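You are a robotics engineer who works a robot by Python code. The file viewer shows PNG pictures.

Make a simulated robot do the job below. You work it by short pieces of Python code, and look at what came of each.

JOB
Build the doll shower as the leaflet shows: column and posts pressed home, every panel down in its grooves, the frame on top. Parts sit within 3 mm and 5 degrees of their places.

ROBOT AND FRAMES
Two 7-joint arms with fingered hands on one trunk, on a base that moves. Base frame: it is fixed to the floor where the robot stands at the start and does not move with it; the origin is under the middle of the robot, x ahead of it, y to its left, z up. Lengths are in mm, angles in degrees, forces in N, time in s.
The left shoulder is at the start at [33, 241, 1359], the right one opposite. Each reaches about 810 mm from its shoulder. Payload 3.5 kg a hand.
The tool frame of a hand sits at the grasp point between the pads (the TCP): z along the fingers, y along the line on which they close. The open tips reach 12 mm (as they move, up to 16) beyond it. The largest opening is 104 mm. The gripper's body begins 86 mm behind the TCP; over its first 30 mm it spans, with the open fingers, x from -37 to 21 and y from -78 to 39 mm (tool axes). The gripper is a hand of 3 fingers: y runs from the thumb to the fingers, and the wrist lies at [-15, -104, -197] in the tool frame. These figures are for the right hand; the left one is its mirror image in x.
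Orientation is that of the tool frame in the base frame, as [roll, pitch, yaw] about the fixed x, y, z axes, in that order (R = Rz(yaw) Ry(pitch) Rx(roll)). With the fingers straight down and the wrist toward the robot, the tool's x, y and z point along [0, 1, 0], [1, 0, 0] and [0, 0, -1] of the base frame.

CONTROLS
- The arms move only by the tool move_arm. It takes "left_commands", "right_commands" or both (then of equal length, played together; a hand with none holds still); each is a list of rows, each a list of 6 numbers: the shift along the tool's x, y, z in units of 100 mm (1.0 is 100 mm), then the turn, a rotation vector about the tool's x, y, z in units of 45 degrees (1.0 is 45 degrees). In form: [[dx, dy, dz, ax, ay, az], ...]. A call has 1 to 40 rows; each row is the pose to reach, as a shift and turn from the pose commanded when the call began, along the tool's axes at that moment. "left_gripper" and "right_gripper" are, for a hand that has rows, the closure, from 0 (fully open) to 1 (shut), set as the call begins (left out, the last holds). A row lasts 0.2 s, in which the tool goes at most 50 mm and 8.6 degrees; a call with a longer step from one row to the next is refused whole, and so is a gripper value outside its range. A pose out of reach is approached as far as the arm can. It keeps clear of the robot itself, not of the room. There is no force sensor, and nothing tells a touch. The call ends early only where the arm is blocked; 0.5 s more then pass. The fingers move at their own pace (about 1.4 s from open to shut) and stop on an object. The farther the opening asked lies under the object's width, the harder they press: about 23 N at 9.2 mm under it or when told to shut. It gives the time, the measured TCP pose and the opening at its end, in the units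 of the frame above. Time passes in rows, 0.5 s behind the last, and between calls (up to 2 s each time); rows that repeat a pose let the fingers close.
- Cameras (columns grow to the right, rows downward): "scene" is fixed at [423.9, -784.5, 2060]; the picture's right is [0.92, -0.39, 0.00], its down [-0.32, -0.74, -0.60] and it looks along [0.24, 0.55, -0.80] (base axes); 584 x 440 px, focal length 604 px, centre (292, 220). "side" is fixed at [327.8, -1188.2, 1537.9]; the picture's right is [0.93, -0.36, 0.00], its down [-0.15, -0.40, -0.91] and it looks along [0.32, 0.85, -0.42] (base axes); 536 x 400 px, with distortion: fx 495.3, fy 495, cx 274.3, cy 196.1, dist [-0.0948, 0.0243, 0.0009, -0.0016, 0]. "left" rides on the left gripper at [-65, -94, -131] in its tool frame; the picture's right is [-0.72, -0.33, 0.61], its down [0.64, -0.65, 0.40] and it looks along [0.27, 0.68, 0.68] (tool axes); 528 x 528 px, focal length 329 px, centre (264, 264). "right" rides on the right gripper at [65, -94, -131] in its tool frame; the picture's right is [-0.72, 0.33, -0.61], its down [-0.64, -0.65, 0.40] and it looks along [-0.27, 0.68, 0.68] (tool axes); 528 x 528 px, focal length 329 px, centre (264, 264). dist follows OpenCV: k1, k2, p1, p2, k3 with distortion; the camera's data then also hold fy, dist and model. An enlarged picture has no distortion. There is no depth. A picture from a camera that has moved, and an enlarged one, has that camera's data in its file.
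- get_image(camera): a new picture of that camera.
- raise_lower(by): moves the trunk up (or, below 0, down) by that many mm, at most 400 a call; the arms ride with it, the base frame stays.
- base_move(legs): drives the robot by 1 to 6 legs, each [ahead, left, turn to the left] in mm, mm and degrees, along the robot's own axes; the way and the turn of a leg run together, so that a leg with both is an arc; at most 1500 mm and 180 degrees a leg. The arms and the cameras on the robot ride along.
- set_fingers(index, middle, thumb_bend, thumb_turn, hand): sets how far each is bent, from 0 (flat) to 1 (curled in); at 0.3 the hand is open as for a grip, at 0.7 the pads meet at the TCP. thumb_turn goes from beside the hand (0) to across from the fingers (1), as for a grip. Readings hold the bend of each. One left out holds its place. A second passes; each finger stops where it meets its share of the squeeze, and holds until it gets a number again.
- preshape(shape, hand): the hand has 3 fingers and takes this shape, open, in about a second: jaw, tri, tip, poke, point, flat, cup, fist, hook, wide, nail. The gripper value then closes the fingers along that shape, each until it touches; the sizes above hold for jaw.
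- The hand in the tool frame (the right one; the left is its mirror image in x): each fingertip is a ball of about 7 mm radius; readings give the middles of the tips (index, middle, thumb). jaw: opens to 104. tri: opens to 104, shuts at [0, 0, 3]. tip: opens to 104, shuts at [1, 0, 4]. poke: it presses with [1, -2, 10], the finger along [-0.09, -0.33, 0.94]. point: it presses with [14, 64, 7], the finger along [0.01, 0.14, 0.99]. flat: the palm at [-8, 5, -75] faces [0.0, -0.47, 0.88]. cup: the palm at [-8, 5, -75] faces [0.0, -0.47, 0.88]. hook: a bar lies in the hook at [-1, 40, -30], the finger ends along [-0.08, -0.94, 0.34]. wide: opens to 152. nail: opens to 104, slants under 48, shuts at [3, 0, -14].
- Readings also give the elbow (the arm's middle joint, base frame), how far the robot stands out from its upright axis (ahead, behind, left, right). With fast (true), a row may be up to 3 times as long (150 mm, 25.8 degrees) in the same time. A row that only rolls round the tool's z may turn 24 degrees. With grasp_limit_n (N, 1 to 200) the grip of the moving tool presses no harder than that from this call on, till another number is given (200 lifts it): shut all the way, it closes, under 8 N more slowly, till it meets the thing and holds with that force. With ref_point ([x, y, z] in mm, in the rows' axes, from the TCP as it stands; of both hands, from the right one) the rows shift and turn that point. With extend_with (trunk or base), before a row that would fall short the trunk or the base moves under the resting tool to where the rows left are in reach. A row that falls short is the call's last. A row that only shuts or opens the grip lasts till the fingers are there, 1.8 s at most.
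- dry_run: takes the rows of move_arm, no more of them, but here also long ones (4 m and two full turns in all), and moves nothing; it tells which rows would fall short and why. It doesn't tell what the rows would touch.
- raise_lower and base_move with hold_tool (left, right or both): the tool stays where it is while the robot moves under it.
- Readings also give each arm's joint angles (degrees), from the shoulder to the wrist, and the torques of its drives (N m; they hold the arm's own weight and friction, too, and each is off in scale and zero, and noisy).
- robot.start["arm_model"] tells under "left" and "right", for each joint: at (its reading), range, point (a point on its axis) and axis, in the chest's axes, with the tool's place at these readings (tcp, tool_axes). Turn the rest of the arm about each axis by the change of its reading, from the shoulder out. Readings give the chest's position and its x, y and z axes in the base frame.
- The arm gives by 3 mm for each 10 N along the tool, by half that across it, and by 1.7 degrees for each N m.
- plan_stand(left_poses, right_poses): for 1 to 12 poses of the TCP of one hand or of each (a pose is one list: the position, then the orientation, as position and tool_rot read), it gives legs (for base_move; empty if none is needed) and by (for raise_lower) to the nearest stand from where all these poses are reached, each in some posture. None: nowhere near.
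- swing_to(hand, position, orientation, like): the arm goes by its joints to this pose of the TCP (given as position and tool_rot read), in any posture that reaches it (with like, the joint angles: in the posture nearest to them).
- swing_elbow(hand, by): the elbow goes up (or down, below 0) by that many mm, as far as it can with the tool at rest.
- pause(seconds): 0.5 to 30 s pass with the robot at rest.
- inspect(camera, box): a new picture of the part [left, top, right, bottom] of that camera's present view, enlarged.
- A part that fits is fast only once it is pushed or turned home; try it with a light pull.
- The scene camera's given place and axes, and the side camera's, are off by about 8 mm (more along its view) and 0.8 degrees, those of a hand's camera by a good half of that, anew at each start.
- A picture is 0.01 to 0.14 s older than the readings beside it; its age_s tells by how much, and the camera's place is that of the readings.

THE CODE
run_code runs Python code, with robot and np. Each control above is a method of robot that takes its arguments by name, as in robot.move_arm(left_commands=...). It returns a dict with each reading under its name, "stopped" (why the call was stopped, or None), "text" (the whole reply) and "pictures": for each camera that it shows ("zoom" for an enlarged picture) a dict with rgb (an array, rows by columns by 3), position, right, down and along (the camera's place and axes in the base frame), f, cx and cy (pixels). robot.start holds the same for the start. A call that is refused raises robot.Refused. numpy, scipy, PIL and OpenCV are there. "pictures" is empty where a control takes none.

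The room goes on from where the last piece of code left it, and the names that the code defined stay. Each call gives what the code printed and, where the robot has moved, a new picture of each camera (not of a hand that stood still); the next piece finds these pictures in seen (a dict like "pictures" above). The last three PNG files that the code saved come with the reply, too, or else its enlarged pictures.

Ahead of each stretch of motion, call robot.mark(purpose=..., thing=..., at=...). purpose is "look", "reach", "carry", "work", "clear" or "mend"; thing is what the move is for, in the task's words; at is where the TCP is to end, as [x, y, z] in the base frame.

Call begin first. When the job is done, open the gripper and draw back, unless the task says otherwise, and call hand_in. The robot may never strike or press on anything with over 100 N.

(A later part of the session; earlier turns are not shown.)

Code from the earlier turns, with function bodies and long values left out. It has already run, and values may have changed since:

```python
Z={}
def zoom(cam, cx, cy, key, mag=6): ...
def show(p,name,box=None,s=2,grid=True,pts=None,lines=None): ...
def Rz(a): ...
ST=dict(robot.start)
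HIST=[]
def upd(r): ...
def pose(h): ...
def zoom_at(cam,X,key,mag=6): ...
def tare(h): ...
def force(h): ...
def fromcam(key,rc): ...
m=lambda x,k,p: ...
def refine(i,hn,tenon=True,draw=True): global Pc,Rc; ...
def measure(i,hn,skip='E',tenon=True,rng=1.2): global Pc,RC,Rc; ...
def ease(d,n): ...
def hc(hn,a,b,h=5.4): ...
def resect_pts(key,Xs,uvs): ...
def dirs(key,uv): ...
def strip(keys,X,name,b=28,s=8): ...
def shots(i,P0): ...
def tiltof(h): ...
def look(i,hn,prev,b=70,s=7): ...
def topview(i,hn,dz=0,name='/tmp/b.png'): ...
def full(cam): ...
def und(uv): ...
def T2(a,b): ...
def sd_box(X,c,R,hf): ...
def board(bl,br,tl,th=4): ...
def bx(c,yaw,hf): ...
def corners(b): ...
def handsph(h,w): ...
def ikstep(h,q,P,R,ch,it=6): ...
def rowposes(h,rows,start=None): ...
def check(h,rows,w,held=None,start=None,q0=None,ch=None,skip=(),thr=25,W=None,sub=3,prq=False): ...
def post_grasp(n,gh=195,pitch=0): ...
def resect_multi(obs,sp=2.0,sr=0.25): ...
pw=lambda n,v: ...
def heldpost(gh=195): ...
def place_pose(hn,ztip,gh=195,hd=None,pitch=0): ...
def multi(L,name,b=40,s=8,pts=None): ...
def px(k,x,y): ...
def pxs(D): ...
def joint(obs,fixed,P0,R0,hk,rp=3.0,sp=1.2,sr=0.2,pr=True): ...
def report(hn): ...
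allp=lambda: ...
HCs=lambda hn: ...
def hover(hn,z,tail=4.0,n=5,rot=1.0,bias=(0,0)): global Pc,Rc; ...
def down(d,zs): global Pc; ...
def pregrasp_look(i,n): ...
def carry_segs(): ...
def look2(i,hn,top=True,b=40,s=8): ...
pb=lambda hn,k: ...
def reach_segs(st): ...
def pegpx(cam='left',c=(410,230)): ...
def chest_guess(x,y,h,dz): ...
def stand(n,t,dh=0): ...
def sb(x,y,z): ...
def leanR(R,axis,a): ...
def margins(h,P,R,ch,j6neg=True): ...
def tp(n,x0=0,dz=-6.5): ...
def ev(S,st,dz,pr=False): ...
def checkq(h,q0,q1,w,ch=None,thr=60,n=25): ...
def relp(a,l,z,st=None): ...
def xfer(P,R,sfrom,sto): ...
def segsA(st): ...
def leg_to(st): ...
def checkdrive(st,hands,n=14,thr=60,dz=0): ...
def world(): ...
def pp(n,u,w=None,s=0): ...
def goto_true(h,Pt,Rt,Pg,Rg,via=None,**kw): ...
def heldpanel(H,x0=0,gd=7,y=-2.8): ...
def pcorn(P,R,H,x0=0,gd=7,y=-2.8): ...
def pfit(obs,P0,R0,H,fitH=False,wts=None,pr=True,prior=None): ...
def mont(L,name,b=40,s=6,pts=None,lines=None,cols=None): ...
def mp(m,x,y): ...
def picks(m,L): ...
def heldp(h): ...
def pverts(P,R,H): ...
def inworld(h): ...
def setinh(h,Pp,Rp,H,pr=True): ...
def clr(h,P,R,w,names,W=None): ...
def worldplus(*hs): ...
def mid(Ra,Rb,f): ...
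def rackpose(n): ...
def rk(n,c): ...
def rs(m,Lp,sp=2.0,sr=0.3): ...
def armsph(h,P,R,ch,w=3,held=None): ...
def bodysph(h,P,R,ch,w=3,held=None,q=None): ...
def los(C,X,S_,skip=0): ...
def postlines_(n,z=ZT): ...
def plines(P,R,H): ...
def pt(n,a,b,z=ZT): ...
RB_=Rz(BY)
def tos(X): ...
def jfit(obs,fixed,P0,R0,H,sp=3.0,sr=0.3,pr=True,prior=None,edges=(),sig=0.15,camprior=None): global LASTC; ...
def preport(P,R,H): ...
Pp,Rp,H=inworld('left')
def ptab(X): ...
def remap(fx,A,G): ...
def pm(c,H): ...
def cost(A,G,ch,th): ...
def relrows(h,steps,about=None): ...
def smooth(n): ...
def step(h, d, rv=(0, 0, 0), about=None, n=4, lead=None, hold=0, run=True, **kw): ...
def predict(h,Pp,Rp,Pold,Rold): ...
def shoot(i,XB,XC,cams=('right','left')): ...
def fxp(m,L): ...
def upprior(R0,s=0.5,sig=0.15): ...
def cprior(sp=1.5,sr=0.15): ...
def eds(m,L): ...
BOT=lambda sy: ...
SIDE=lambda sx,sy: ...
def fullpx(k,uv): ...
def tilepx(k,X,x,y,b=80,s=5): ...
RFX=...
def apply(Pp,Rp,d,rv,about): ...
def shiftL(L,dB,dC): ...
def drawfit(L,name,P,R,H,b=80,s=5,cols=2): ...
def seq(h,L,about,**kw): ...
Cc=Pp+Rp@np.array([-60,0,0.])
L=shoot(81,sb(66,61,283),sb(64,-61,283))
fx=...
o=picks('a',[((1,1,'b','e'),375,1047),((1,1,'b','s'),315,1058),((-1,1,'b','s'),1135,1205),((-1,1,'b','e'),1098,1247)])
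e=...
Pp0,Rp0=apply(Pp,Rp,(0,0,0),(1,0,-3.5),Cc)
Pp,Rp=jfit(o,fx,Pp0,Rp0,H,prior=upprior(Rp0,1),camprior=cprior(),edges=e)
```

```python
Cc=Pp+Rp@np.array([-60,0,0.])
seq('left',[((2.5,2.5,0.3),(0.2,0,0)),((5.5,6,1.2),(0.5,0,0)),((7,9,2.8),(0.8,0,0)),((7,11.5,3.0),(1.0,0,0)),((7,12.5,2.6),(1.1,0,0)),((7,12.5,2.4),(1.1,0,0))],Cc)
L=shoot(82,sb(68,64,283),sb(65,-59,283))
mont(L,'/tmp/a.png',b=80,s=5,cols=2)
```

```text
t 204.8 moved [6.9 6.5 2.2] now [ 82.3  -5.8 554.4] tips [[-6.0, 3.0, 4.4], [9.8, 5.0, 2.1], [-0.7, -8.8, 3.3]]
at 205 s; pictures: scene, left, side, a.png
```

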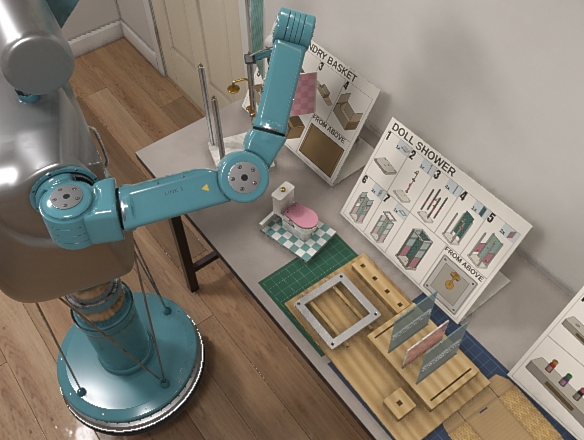

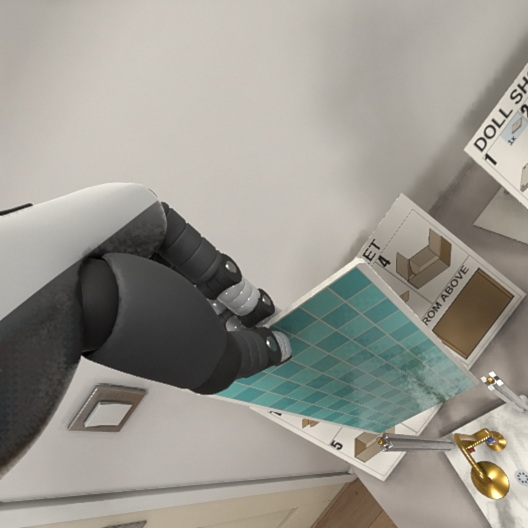

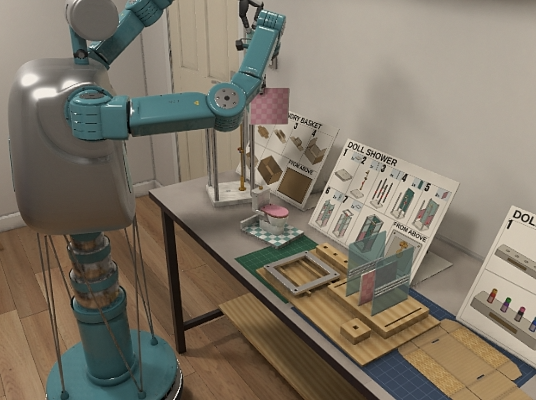

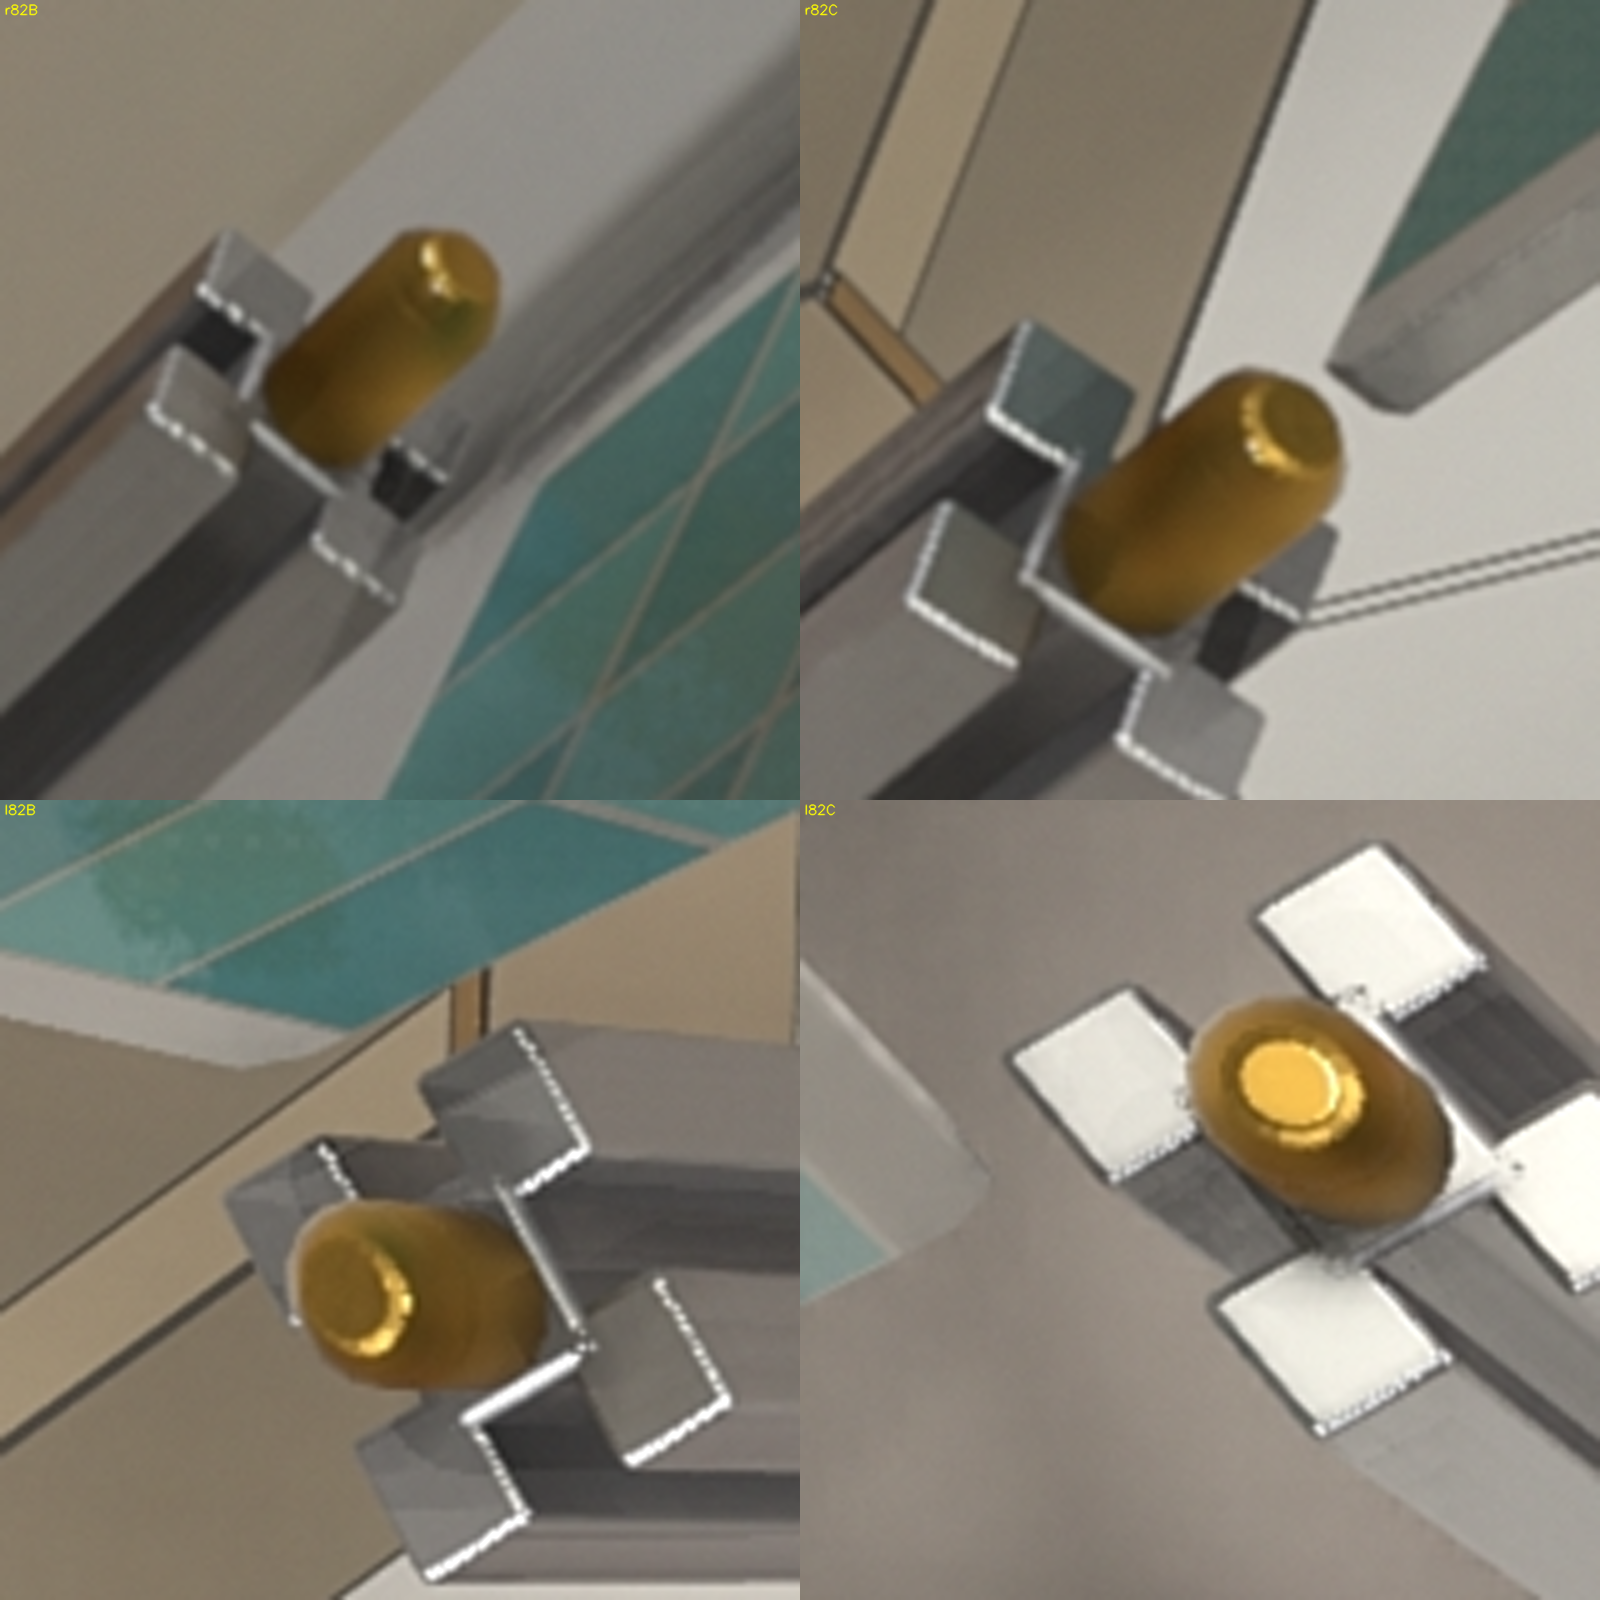

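```python
fx=fxp('a',shiftL(RFX[:7],(-90,-19),(0,0))+shiftL([RFX[i] for i in (7,8,9,11,12,13,14)],(0,0),(-41,26))+[('B',-7,7,427,1584),('B',-7,-7,733,1402),('B',-7,2,531,1517),('B',-7,-2,628,1468),('B',-2,7,355,1446),('B',-2,-7,660,1272),('B',7,7,222,1194),('B',2,-7,592,1148),('B',7,-7,520,1020),
('C',-7,7,1320,1439),('C',-2,7,1208,1303),('C',-7,2,1452,1359),('C',-7,-2,1576,1296),('C',7,-7,1380,840),('C',7,-2,1248,916),('C',2,-7,1488,964),('C',7,2,1133,982),('C',7,7,1002,1057),('C',2,7,1113,1185)])
o=picks('a',[((1,1,'b','e'),302,1056),((1,1,'b','s'),243,1068),((-1,1,'b','s'),990,1183),((-1,1,'b','e'),957,1222),((-1,1,'b','e'),1325,368),((-1,-1,'b','e'),1377,408),((-1,-1,'b','s'),1410,413)])
e=eds('a',[(BOT(1),382,795),(BOT(1),537,490),(BOT(1),1505,5),(BOT(1),795,808),(BOT(1),805,1303),(SIDE(-1,-1),1595,285),(SIDE(1,1),5,1015),(SIDE(-1,-1),805,960)])
Pp0,Rp0=apply(Pp,Rp,(1,5,2),(0.3,0.8,0),Cc)
Pp,Rp=jfit(o,fx,Pp0,Rp0,H,prior=upprior(Rp0,1),camprior=cprior(),edges=e); preport(Pp,Rp,H)
```

```text
panel res [[0.1, -0.2], [-0.3, 0.1], [0.3, -0.2], [-0.3, -0.1], [0.1, -0.3], [0.1, -0.2], [-0.6, 0.3]]
fixed rms 0.10 [] edges [ 0.15  0.24 -0.04 -0.05 -0.26  0.14 -0.05  0.03]
 cam left [-0.94  1.21 -0.2  -0.17  0.04 -0.2 ]
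 cam right [-1.69  0.38 -2.44  0.27 -0.03 -0.05]
  corner -1 bottom [ 68.27 -54.8  281.71] top [ 80.79 -65.67 558.51]
  corner 1 bottom [ 73.52  65.   286.18] top [ 86.04  54.13 562.98]
  up [ 2.59 -2.25] yaw 87.49
at 205 s; pictures: none, as the robot has not moved
```

```python
Cc=Pp+Rp@np.array([-60,0,0.]); tare('left')
zz=-5.8; rx=(0.8,0,0)
seq('left',[((0,1,-1.6),(0.3,0,0)),((0,1.5,-4.3),(0.6,0,0)),((0,0.5,zz),rx),((0,-3,zz),rx),((-0.5,-6,zz),rx),((-2,-7,zz),rx),((-3.5,-7.5,zz),rx),((-5,-8,zz),rx),((-6.5,-8.5,zz),rx),((-8,-9,zz),rx),((-9,-9,zz),rx)],Cc)
force('left')
L=shoot(83,sb(66,61,283),sb(64,-61,283))
mont(L,'/tmp/a.png',b=80,s=5,cols=2)
```

```text
t 207.2 moved [ -8.1 -11.5  -6.8] now [ 74.2 -17.3 547.6] tips [[-6.5, 3.8, 3.4], [9.8, 5.0, 2.1], [-0.7, -8.8, 3.3]]
  force on the world ~ [-2.  -0.3  1.5] res [-0.1 -0.8 -0.1 -0.6  0.  -0.1 -0. ]
at 207 s; pictures: scene, left, side, a.png
```

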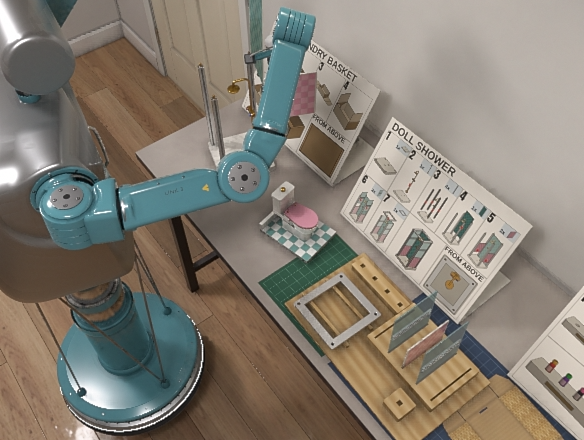

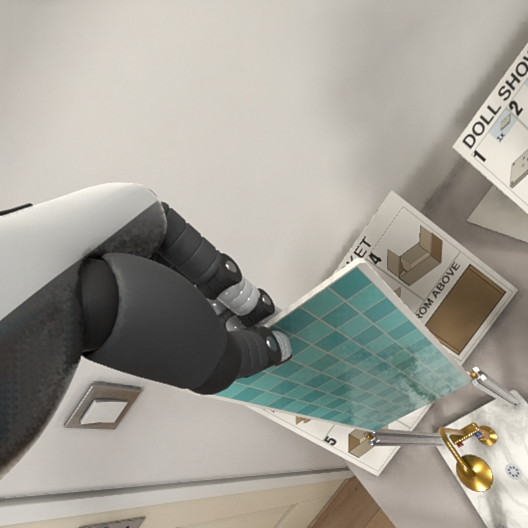

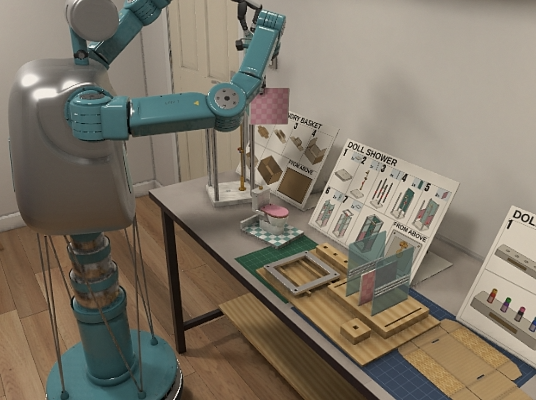

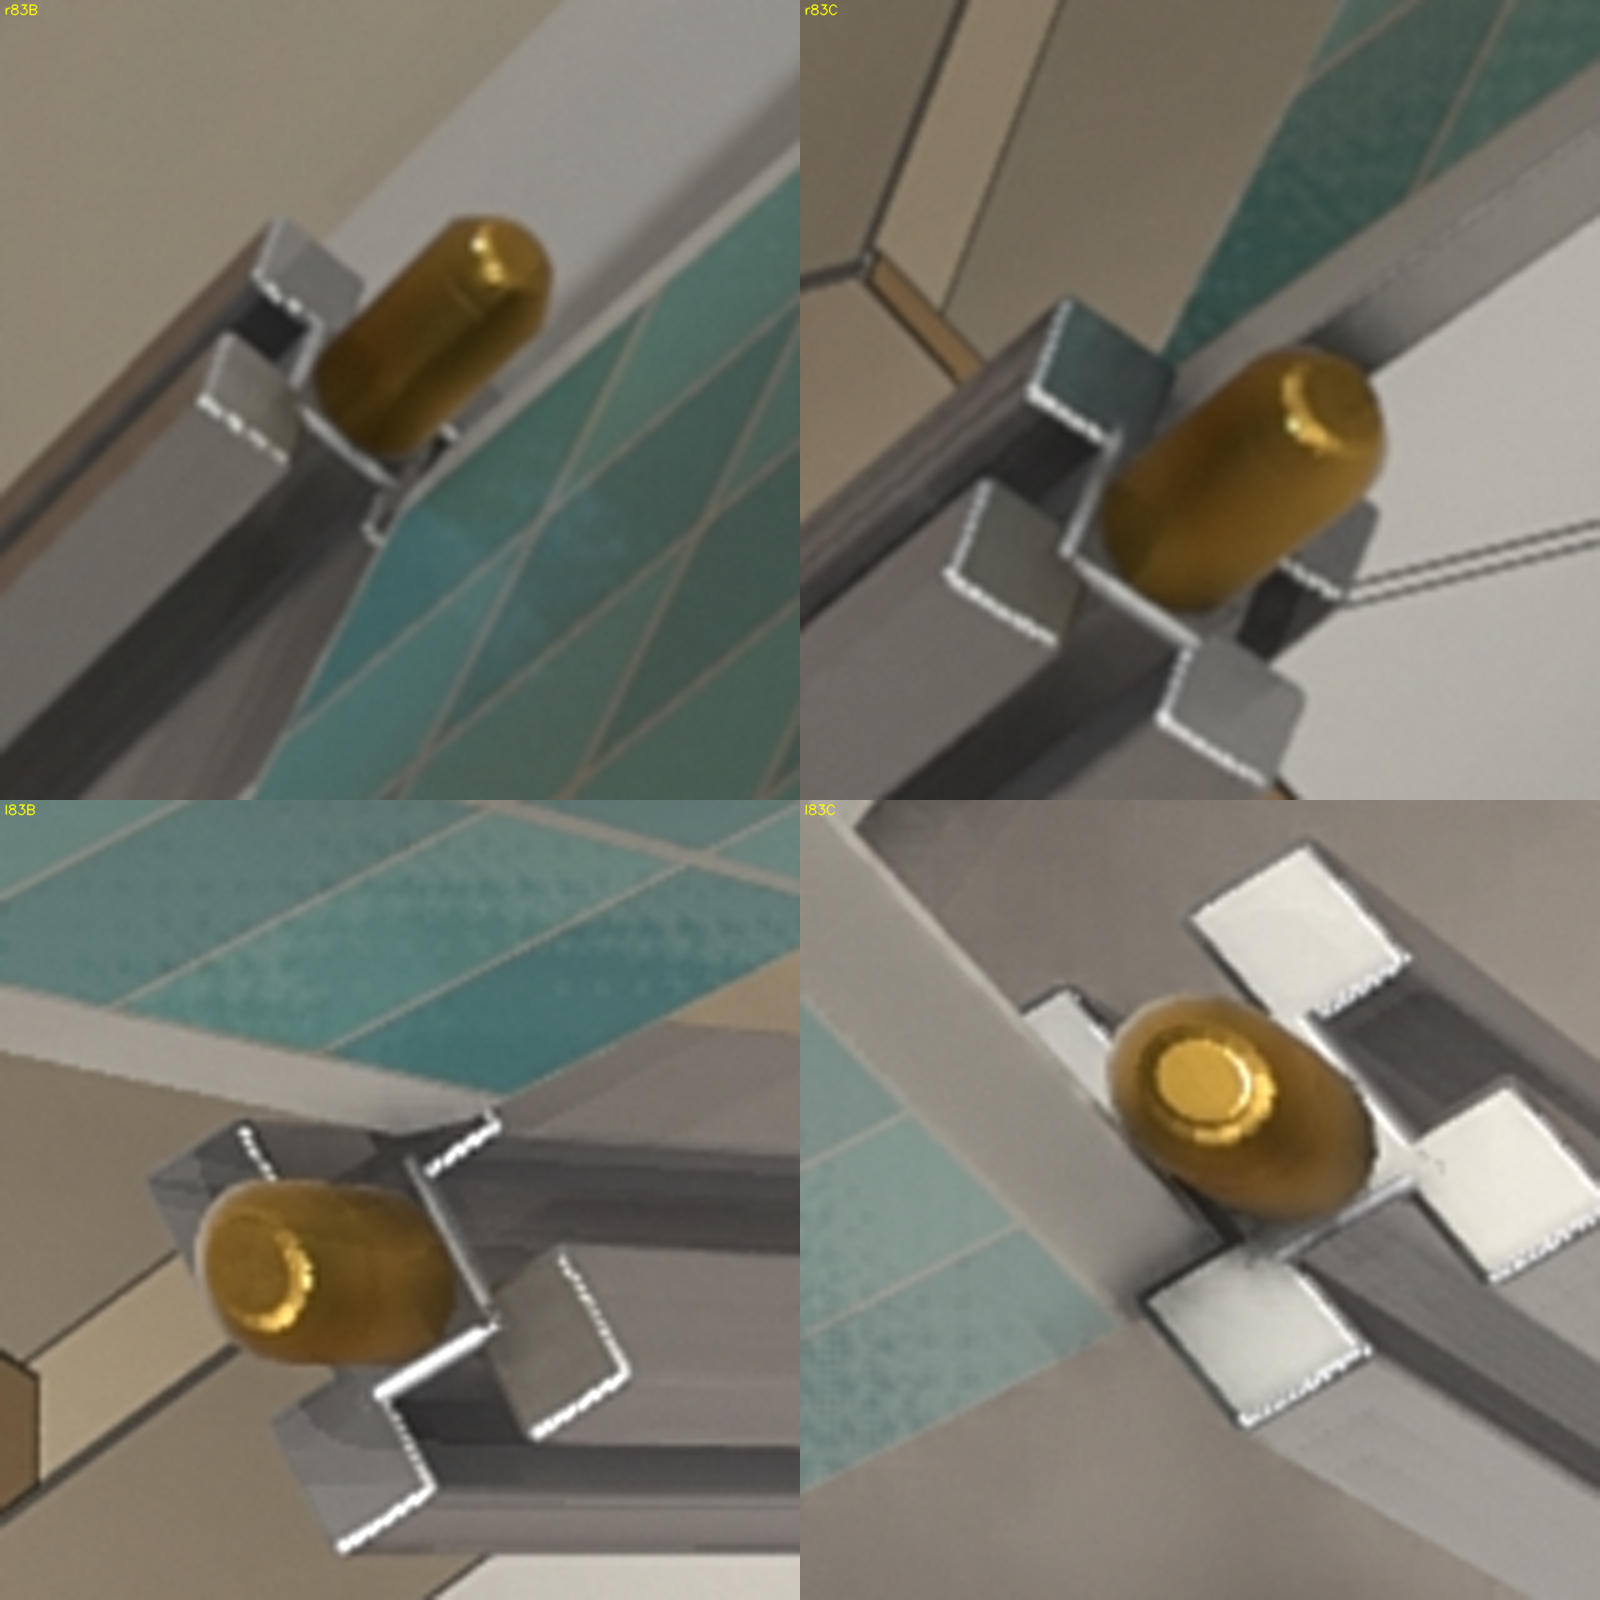

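```python
fx=fxp('a',shiftL(RFX[:5],(-39,-30),(0,0))+shiftL(RFX[7:],(0,0),(0,3))+[('B',-7,7,340,1555),('B',-7,-7,632,1377),('B',-7,2,438,1489),('B',-7,-2,535,1441),('B',-2,7,269,1420),('B',-2,-7,560,1247),('B',7,7,144,1180),('B',2,-7,503,1127),
('C',-7,7,1246,1430),('C',-2,7,1138,1297),('C',-7,2,1374,1353),('C',-7,-2,1494,1285),('C',7,-7,1308,840),('C',7,-2,1184,916),('C',2,-7,1414,958),('C',7,2,1070,985),('C',-2,-7,1508,1077)])
o=picks('a',[((1,1,'b','e'),452,1122),((1,1,'b','s'),395,1133),((1,1,'b','e'),405,500)])
e=eds('a',[(BOT(1),250,795),(BOT(1),1335,5),(BOT(1),1168,340),(BOT(1),795,962),(BOT(1),805,1490),(BOT(1),1120,1328),(SIDE(-1,-1),1595,215),(SIDE(-1,-1),1375,372),(SIDE(1,1),5,1052),(SIDE(-1,-1),855,828),(SIDE(-1,-1),1110,1105)])
Pp0,Rp0=apply(Pp,Rp,(-4.5,-5.5,-6),(1.5,-0.8,0),Cc)
Pp,Rp=jfit(o,fx,Pp0,Rp0,H,prior=upprior(Rp0,1),camprior=cprior(),edges=e); preport(Pp,Rp,H)
```

```text
panel res [[0.3, -0.1], [-0.1, 0.3], [0.0, -0.0]]
fixed rms 0.10 [] edges [-0.04 -0.12  0.13 -0.36 -0.02  0.01 -0.    0.04 -0.03 -0.04  0.09]
 cam left [-0.83  1.26  0.09 -0.13  0.07 -0.21]
 cam right [-1.62 -0.01 -1.94  0.27 -0.01 -0.04]
  corner -1 bottom [ 63.46 -59.99 274.19] top [ 72.28 -78.62 550.72]
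  corner 1 bottom [ 67.97  59.66 282.11] top [ 76.79  41.03 558.64]
  up [ 1.82 -3.85] yaw 87.84
at 207 s; pictures: none, as the robot has not moved
```

```python
Cc=Pp+Rp@np.array([-60,0,0.])
seq('left',[((0,0,-0.2),(0,0,0.7)),((0,0,-0.6),(0,0,1.5)),((0,0,-0.9),(0,0,1.9))],Cc)
L=shoot(84,sb(66,61,283),sb(64,-61,283))
mont(L,'/tmp/a.png',b=80,s=5,cols=2)
```

```text
t 208.2 moved [-1.2 -0.2  0.7] now [ 73.  -17.5 548.3] tips [[-6.5, 3.8, 3.4], [9.8, 5.0, 2.1], [-0.7, -8.8, 3.3]]
at 208 s; pictures: scene, side, a.png
```

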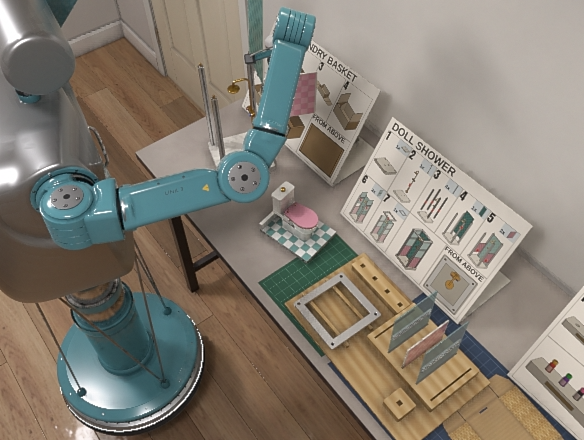

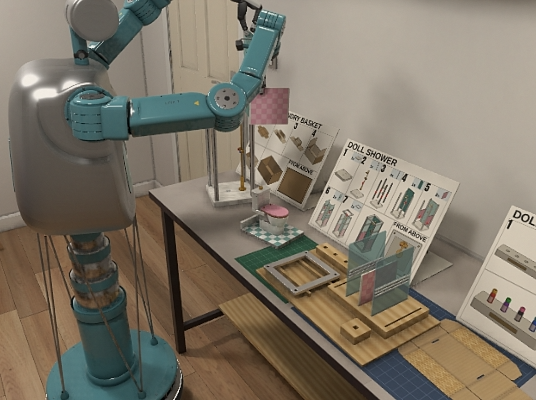

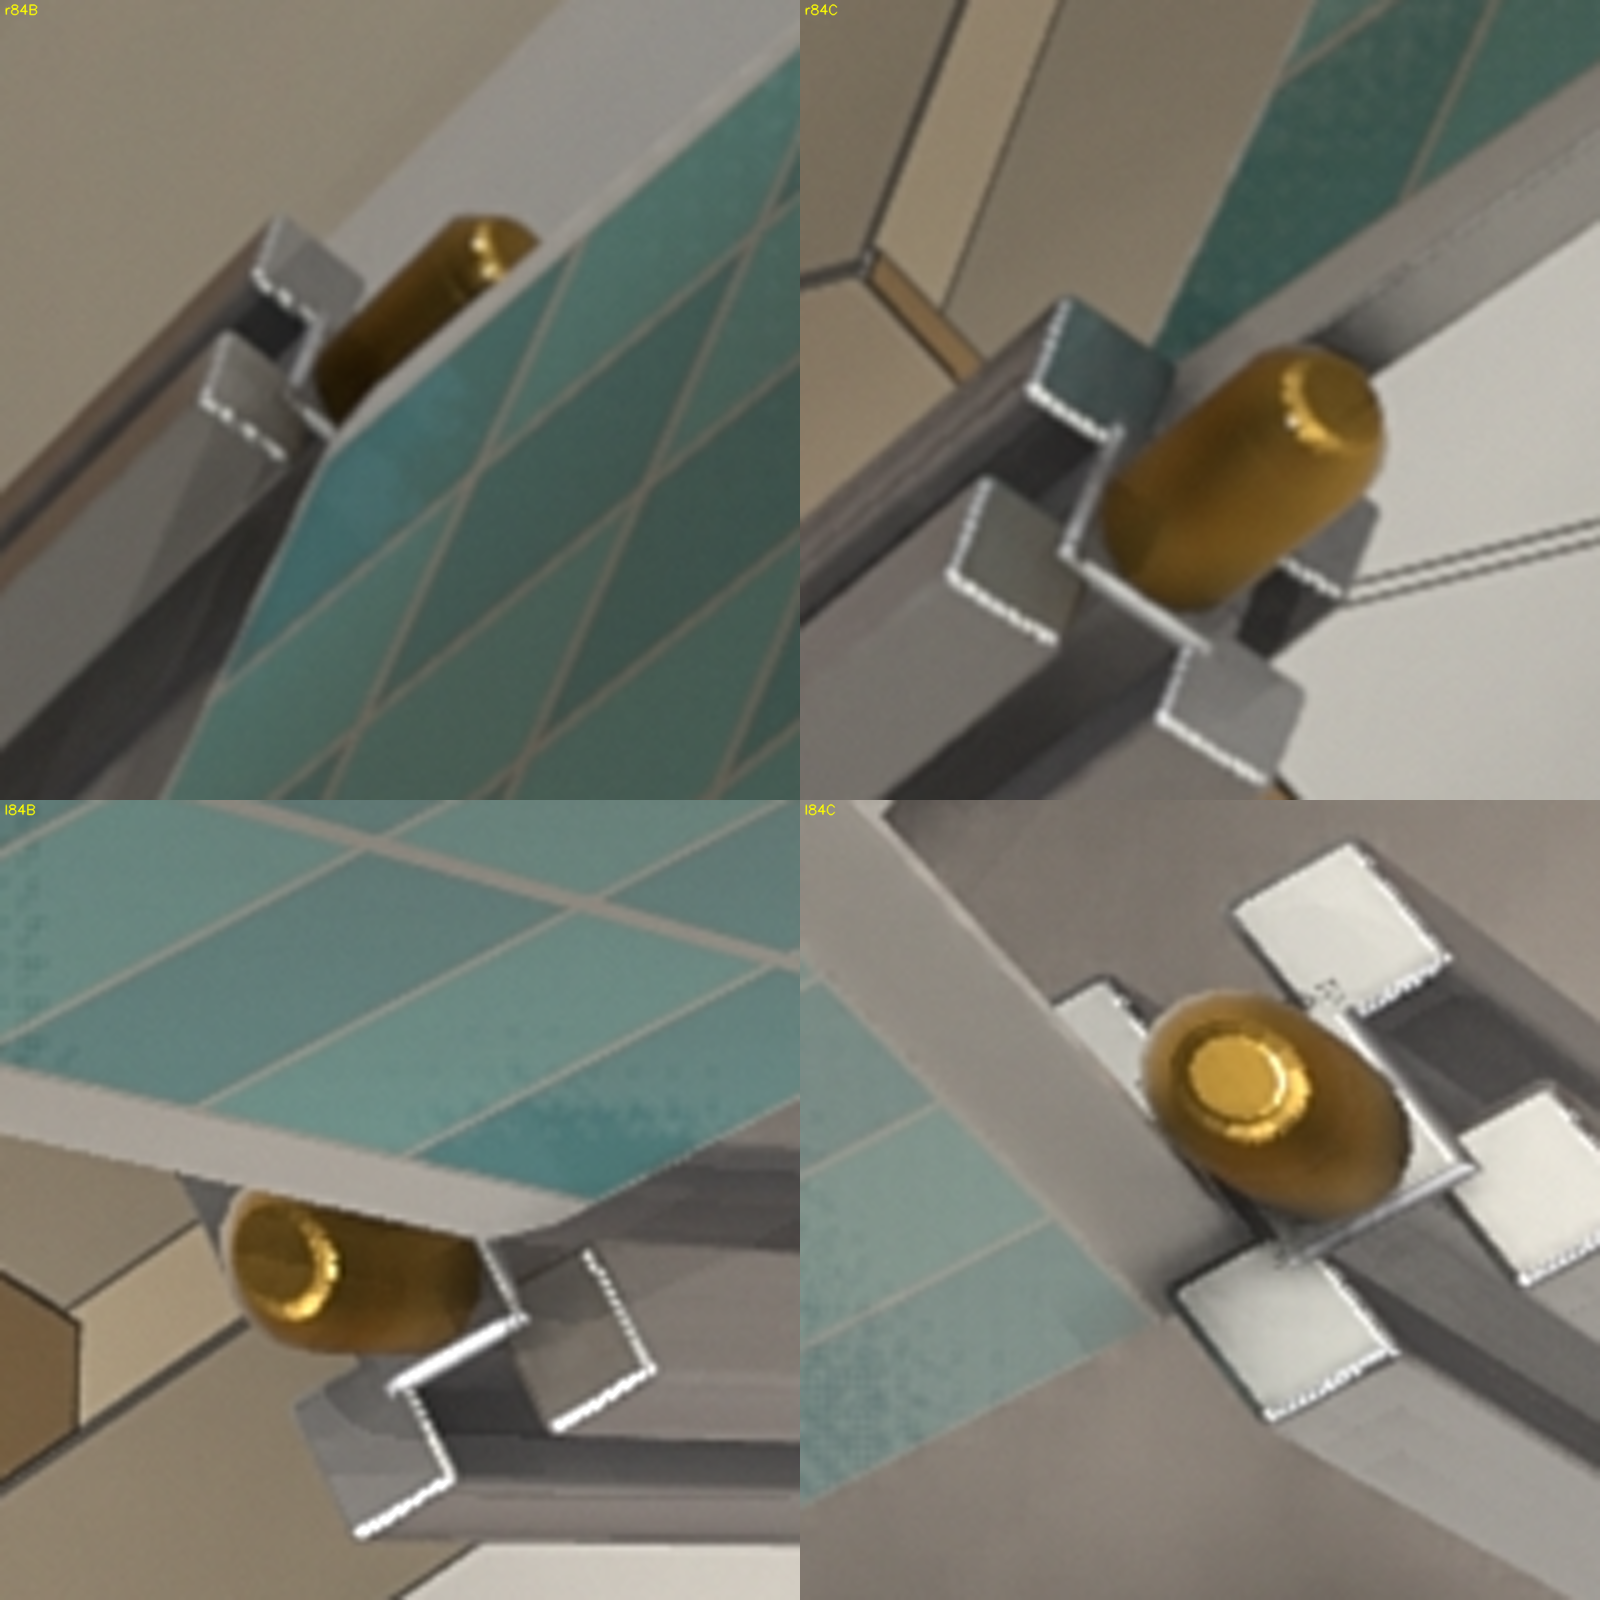

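```python
fx=fxp('a',shiftL(RFX[:5],(-39,-32),(0,0))+shiftL(RFX[7:],(0,0),(0,3))+[('B',-7,7,357,1540),('B',-7,-7,658,1371),('B',-7,2,457,1478),('B',-7,-2,554,1432),('B',-2,7,293,1408),('B',-2,-7,587,1246),
('C',-7,7,1269,1425),('C',-2,7,1167,1290),('C',-7,2,1400,1353),('C',-7,-2,1523,1288),('C',7,-7,1353,838),('C',7,-2,1226,910),('C',2,-7,1453,958),('C',7,2,1108,975),('C',-2,-7,1548,1081)])
o=picks('a',[((1,1,'b','e'),548,1226),((1,1,'b','s'),488,1239),((1,1,'b','e'),329,442),((1,1,'b','s'),378,382)])
e=eds('a',[(BOT(1),160,795),(BOT(1),1308,5),(BOT(1),1158,335),(BOT(1),795,1102),(BOT(1),805,1502),(BOT(1),1150,1325),(SIDE(-1,-1),1595,220),(SIDE(-1,-1),1375,375),(SIDE(1,1),5,1135),(SIDE(-1,-1),885,820),(SIDE(-1,-1),1145,1105)])
Pp0,Rp0=apply(Pp,Rp,(0,0,-0.9),(0,0,1.9),Cc)
Pp,Rp=jfit(o,fx,Pp0,Rp0,H,prior=upprior(Rp0,1),camprior=cprior(),edges=e); preport(Pp,Rp,H)
```

```text
panel res [[0.1, -0.0], [-0.2, 0.2], [0.1, -0.1], [-0.2, 0.2]]
fixed rms 0.09 [] edges [-0.13 -0.16  0.02 -0.07  0.02  0.01  0.04  0.1  -0.06 -0.06 -0.12]
 cam left [-0.44  1.54 -0.05 -0.03  0.09 -0.22]
 cam right [-1.59  0.26 -2.01  0.25 -0.   -0.06]
  corner -1 bottom [ 63.33 -60.26 274.56] top [ 74.07 -77.89 551.09]
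  corner 1 bottom [ 63.85  59.49 282.17] top [ 74.59  41.87 558.7 ]
  up [ 2.22 -3.64] yaw 89.75
at 208 s; pictures: none, as the robot has not moved
```

```python
Cc=Pp+Rp@np.array([-60,0,0.]); tare('left')
seq('left',[((0,0,-2.0),(0,0,0)),((0,0,-3.8),(-0.1,0,0)),((0,0,-4.6),(-0.4,0,0))],Cc)
force('left')
L=shoot(85,sb(66,61,283),sb(64,-61,283))
mont(L,'/tmp/a.png',b=80,s=3,cols=4)
```

```text
t 209.2 moved [-0.6  1.7 -4.3] now [ 72.4 -15.8 544. ] tips [[-6.5, 3.8, 3.4], [9.8, 5.0, 2.1], [-0.7, -8.8, 3.3]]
  force on the world ~ [ 0.5 -0.2 -0. ] res [-0.1 -0.1  0.1  0.1 -0.1 -0.  -0. ]
at 209 s; pictures: scene, left, side, a.png
```

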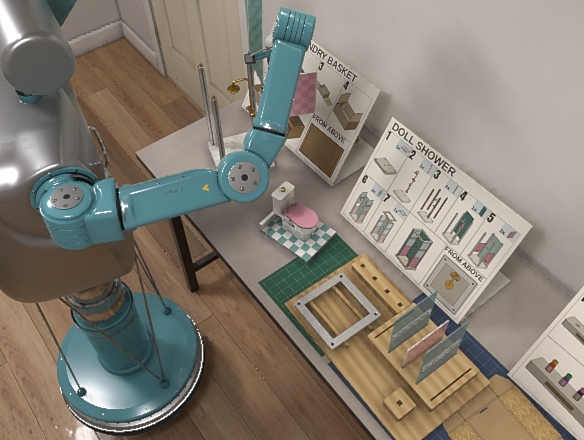

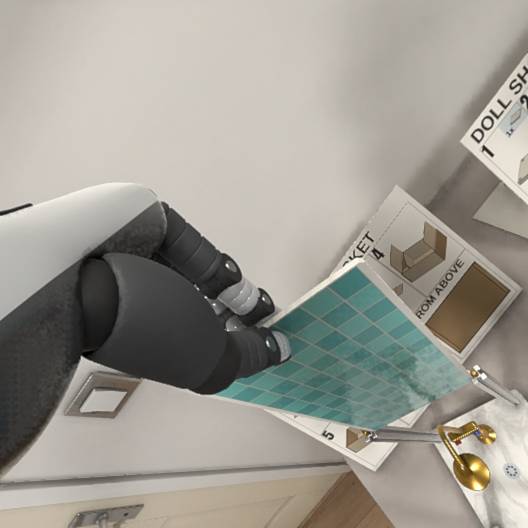

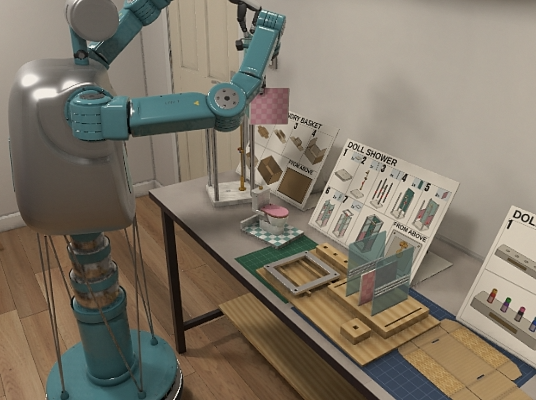

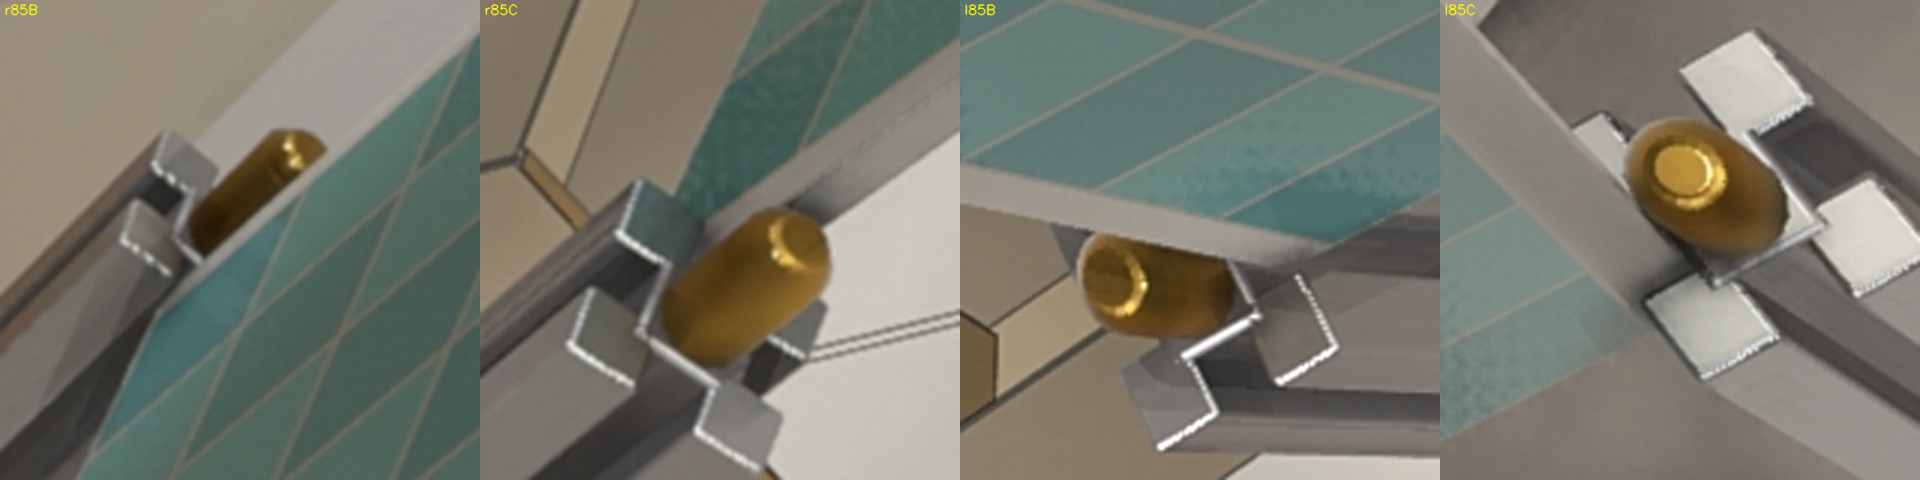

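```python
tare('left')
S_=lambda u:3*u**2-2*u**3
L=[]
for dz,f in [(-2.5,0.15),(-6,0.45),(-10,0.75),(-15,0.95),(-23,1),(-35,1),(-48,1),(-60,1)]:
    L.append(((-9.8*f,15.9*f,dz),(-2.5*f,0,0)))
seq('left',L,pose('left')[0]); force('left')
Z['r86']=full('right'); Z['l86']=full('left')
L=shoot(86,sb(66,61,283),sb(64,-61,283)); zoom('left',361,262,'l86t')
mont(L,'/tmp/a.png',b=80,s=3,cols=4); mont([('l81t',(264,264)),('l86t',(264,264))],'/tmp/c.png',b=100,s=2)
```

```text
t 211.2 moved [-10.6  15.7 -59.2] now [ 61.8  -0.2 484.8] tips [[-6.3, 4.0, 5.3], [10.1, 6.7, 2.8], [-0.8, -7.4, 3.3]]
  force on the world ~ [-2.8 -0.6 -1.3] res [-0.5 -0.6  0.4 -0.5 -0.  -0.1 -0. ]
at 211 s; pictures: scene, left, side, a.png, c.png
```

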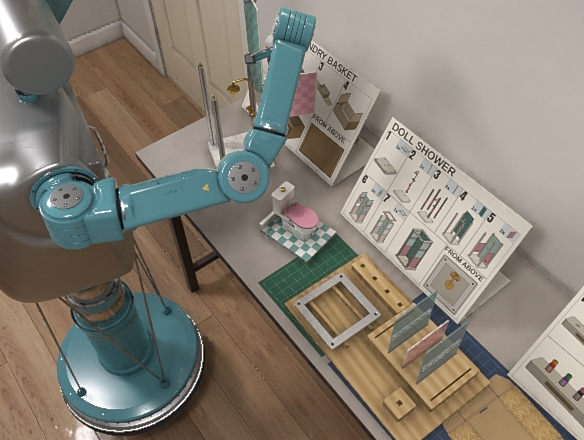

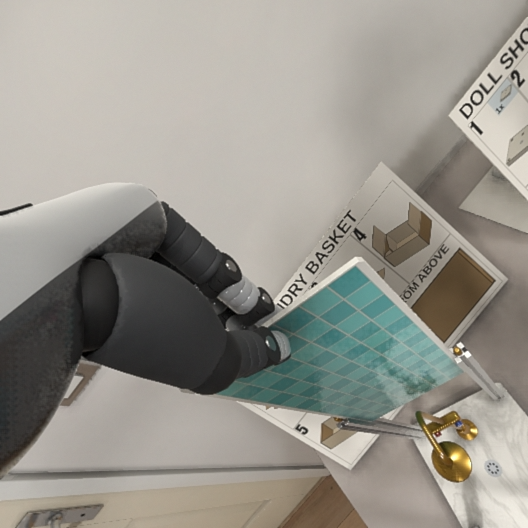

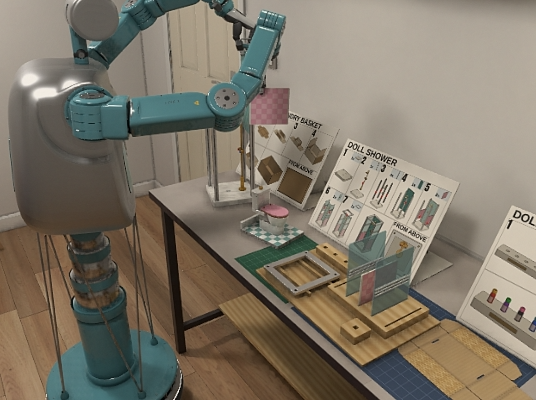

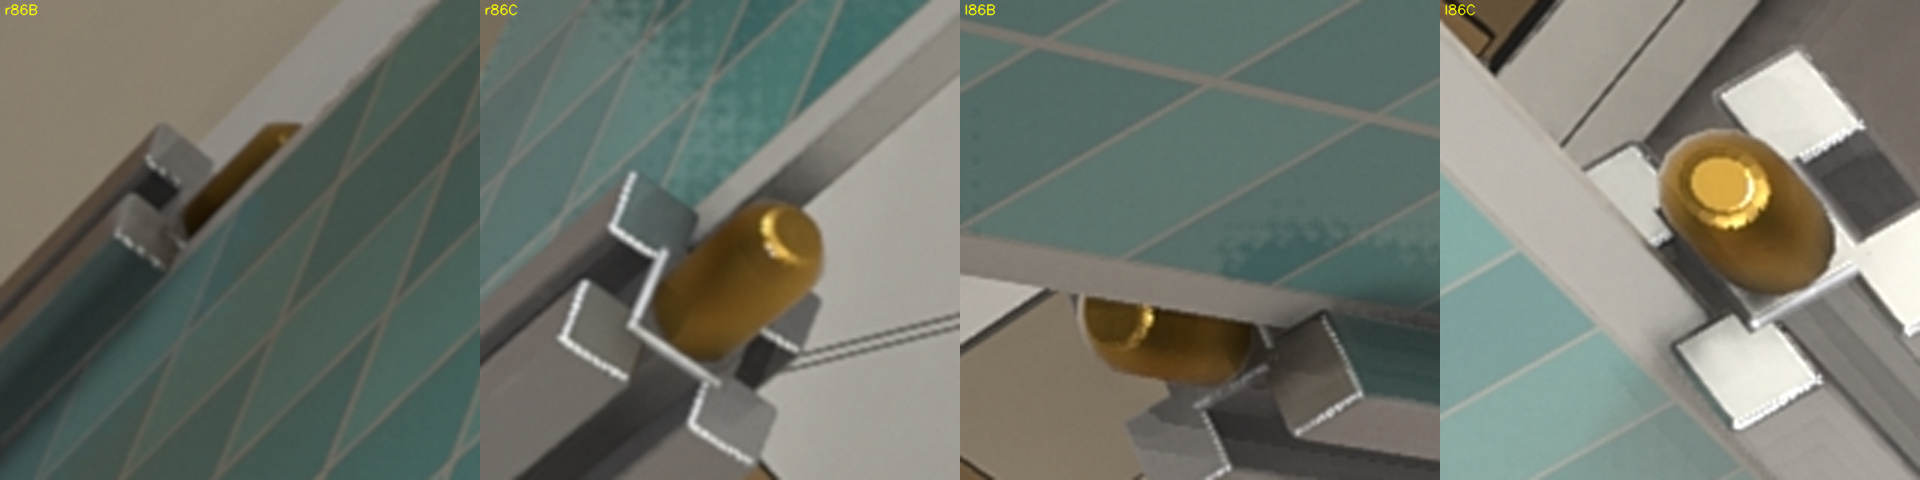

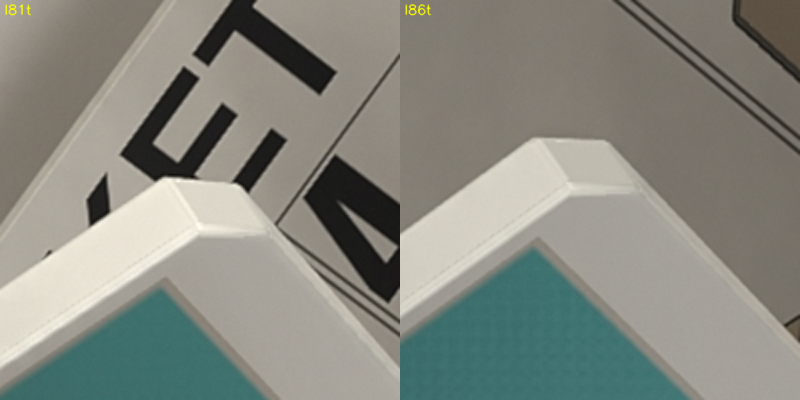

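```python
Pn=sb(64,0,213.5); Rn=RB_@Rz(90)
Xt=Pn+Rn@pm((-1,1,'t','s'),H); Xb=Pn+Rn@pm((1,1,'t','s'),H)
zoom_at('right',Xt,'r86t'); zoom_at('right',Xb,'r86u')
mont([('r86t',Xt),('r86u',Xb),('l86t',(264,264))],'/tmp/b.png',b=100,s=3,lines=plines(Pn,Rn,H))
show(Z['r86'],'/tmp/c.png',s=2)
```

```text
at 211 s; pictures: b.png, c.png
```

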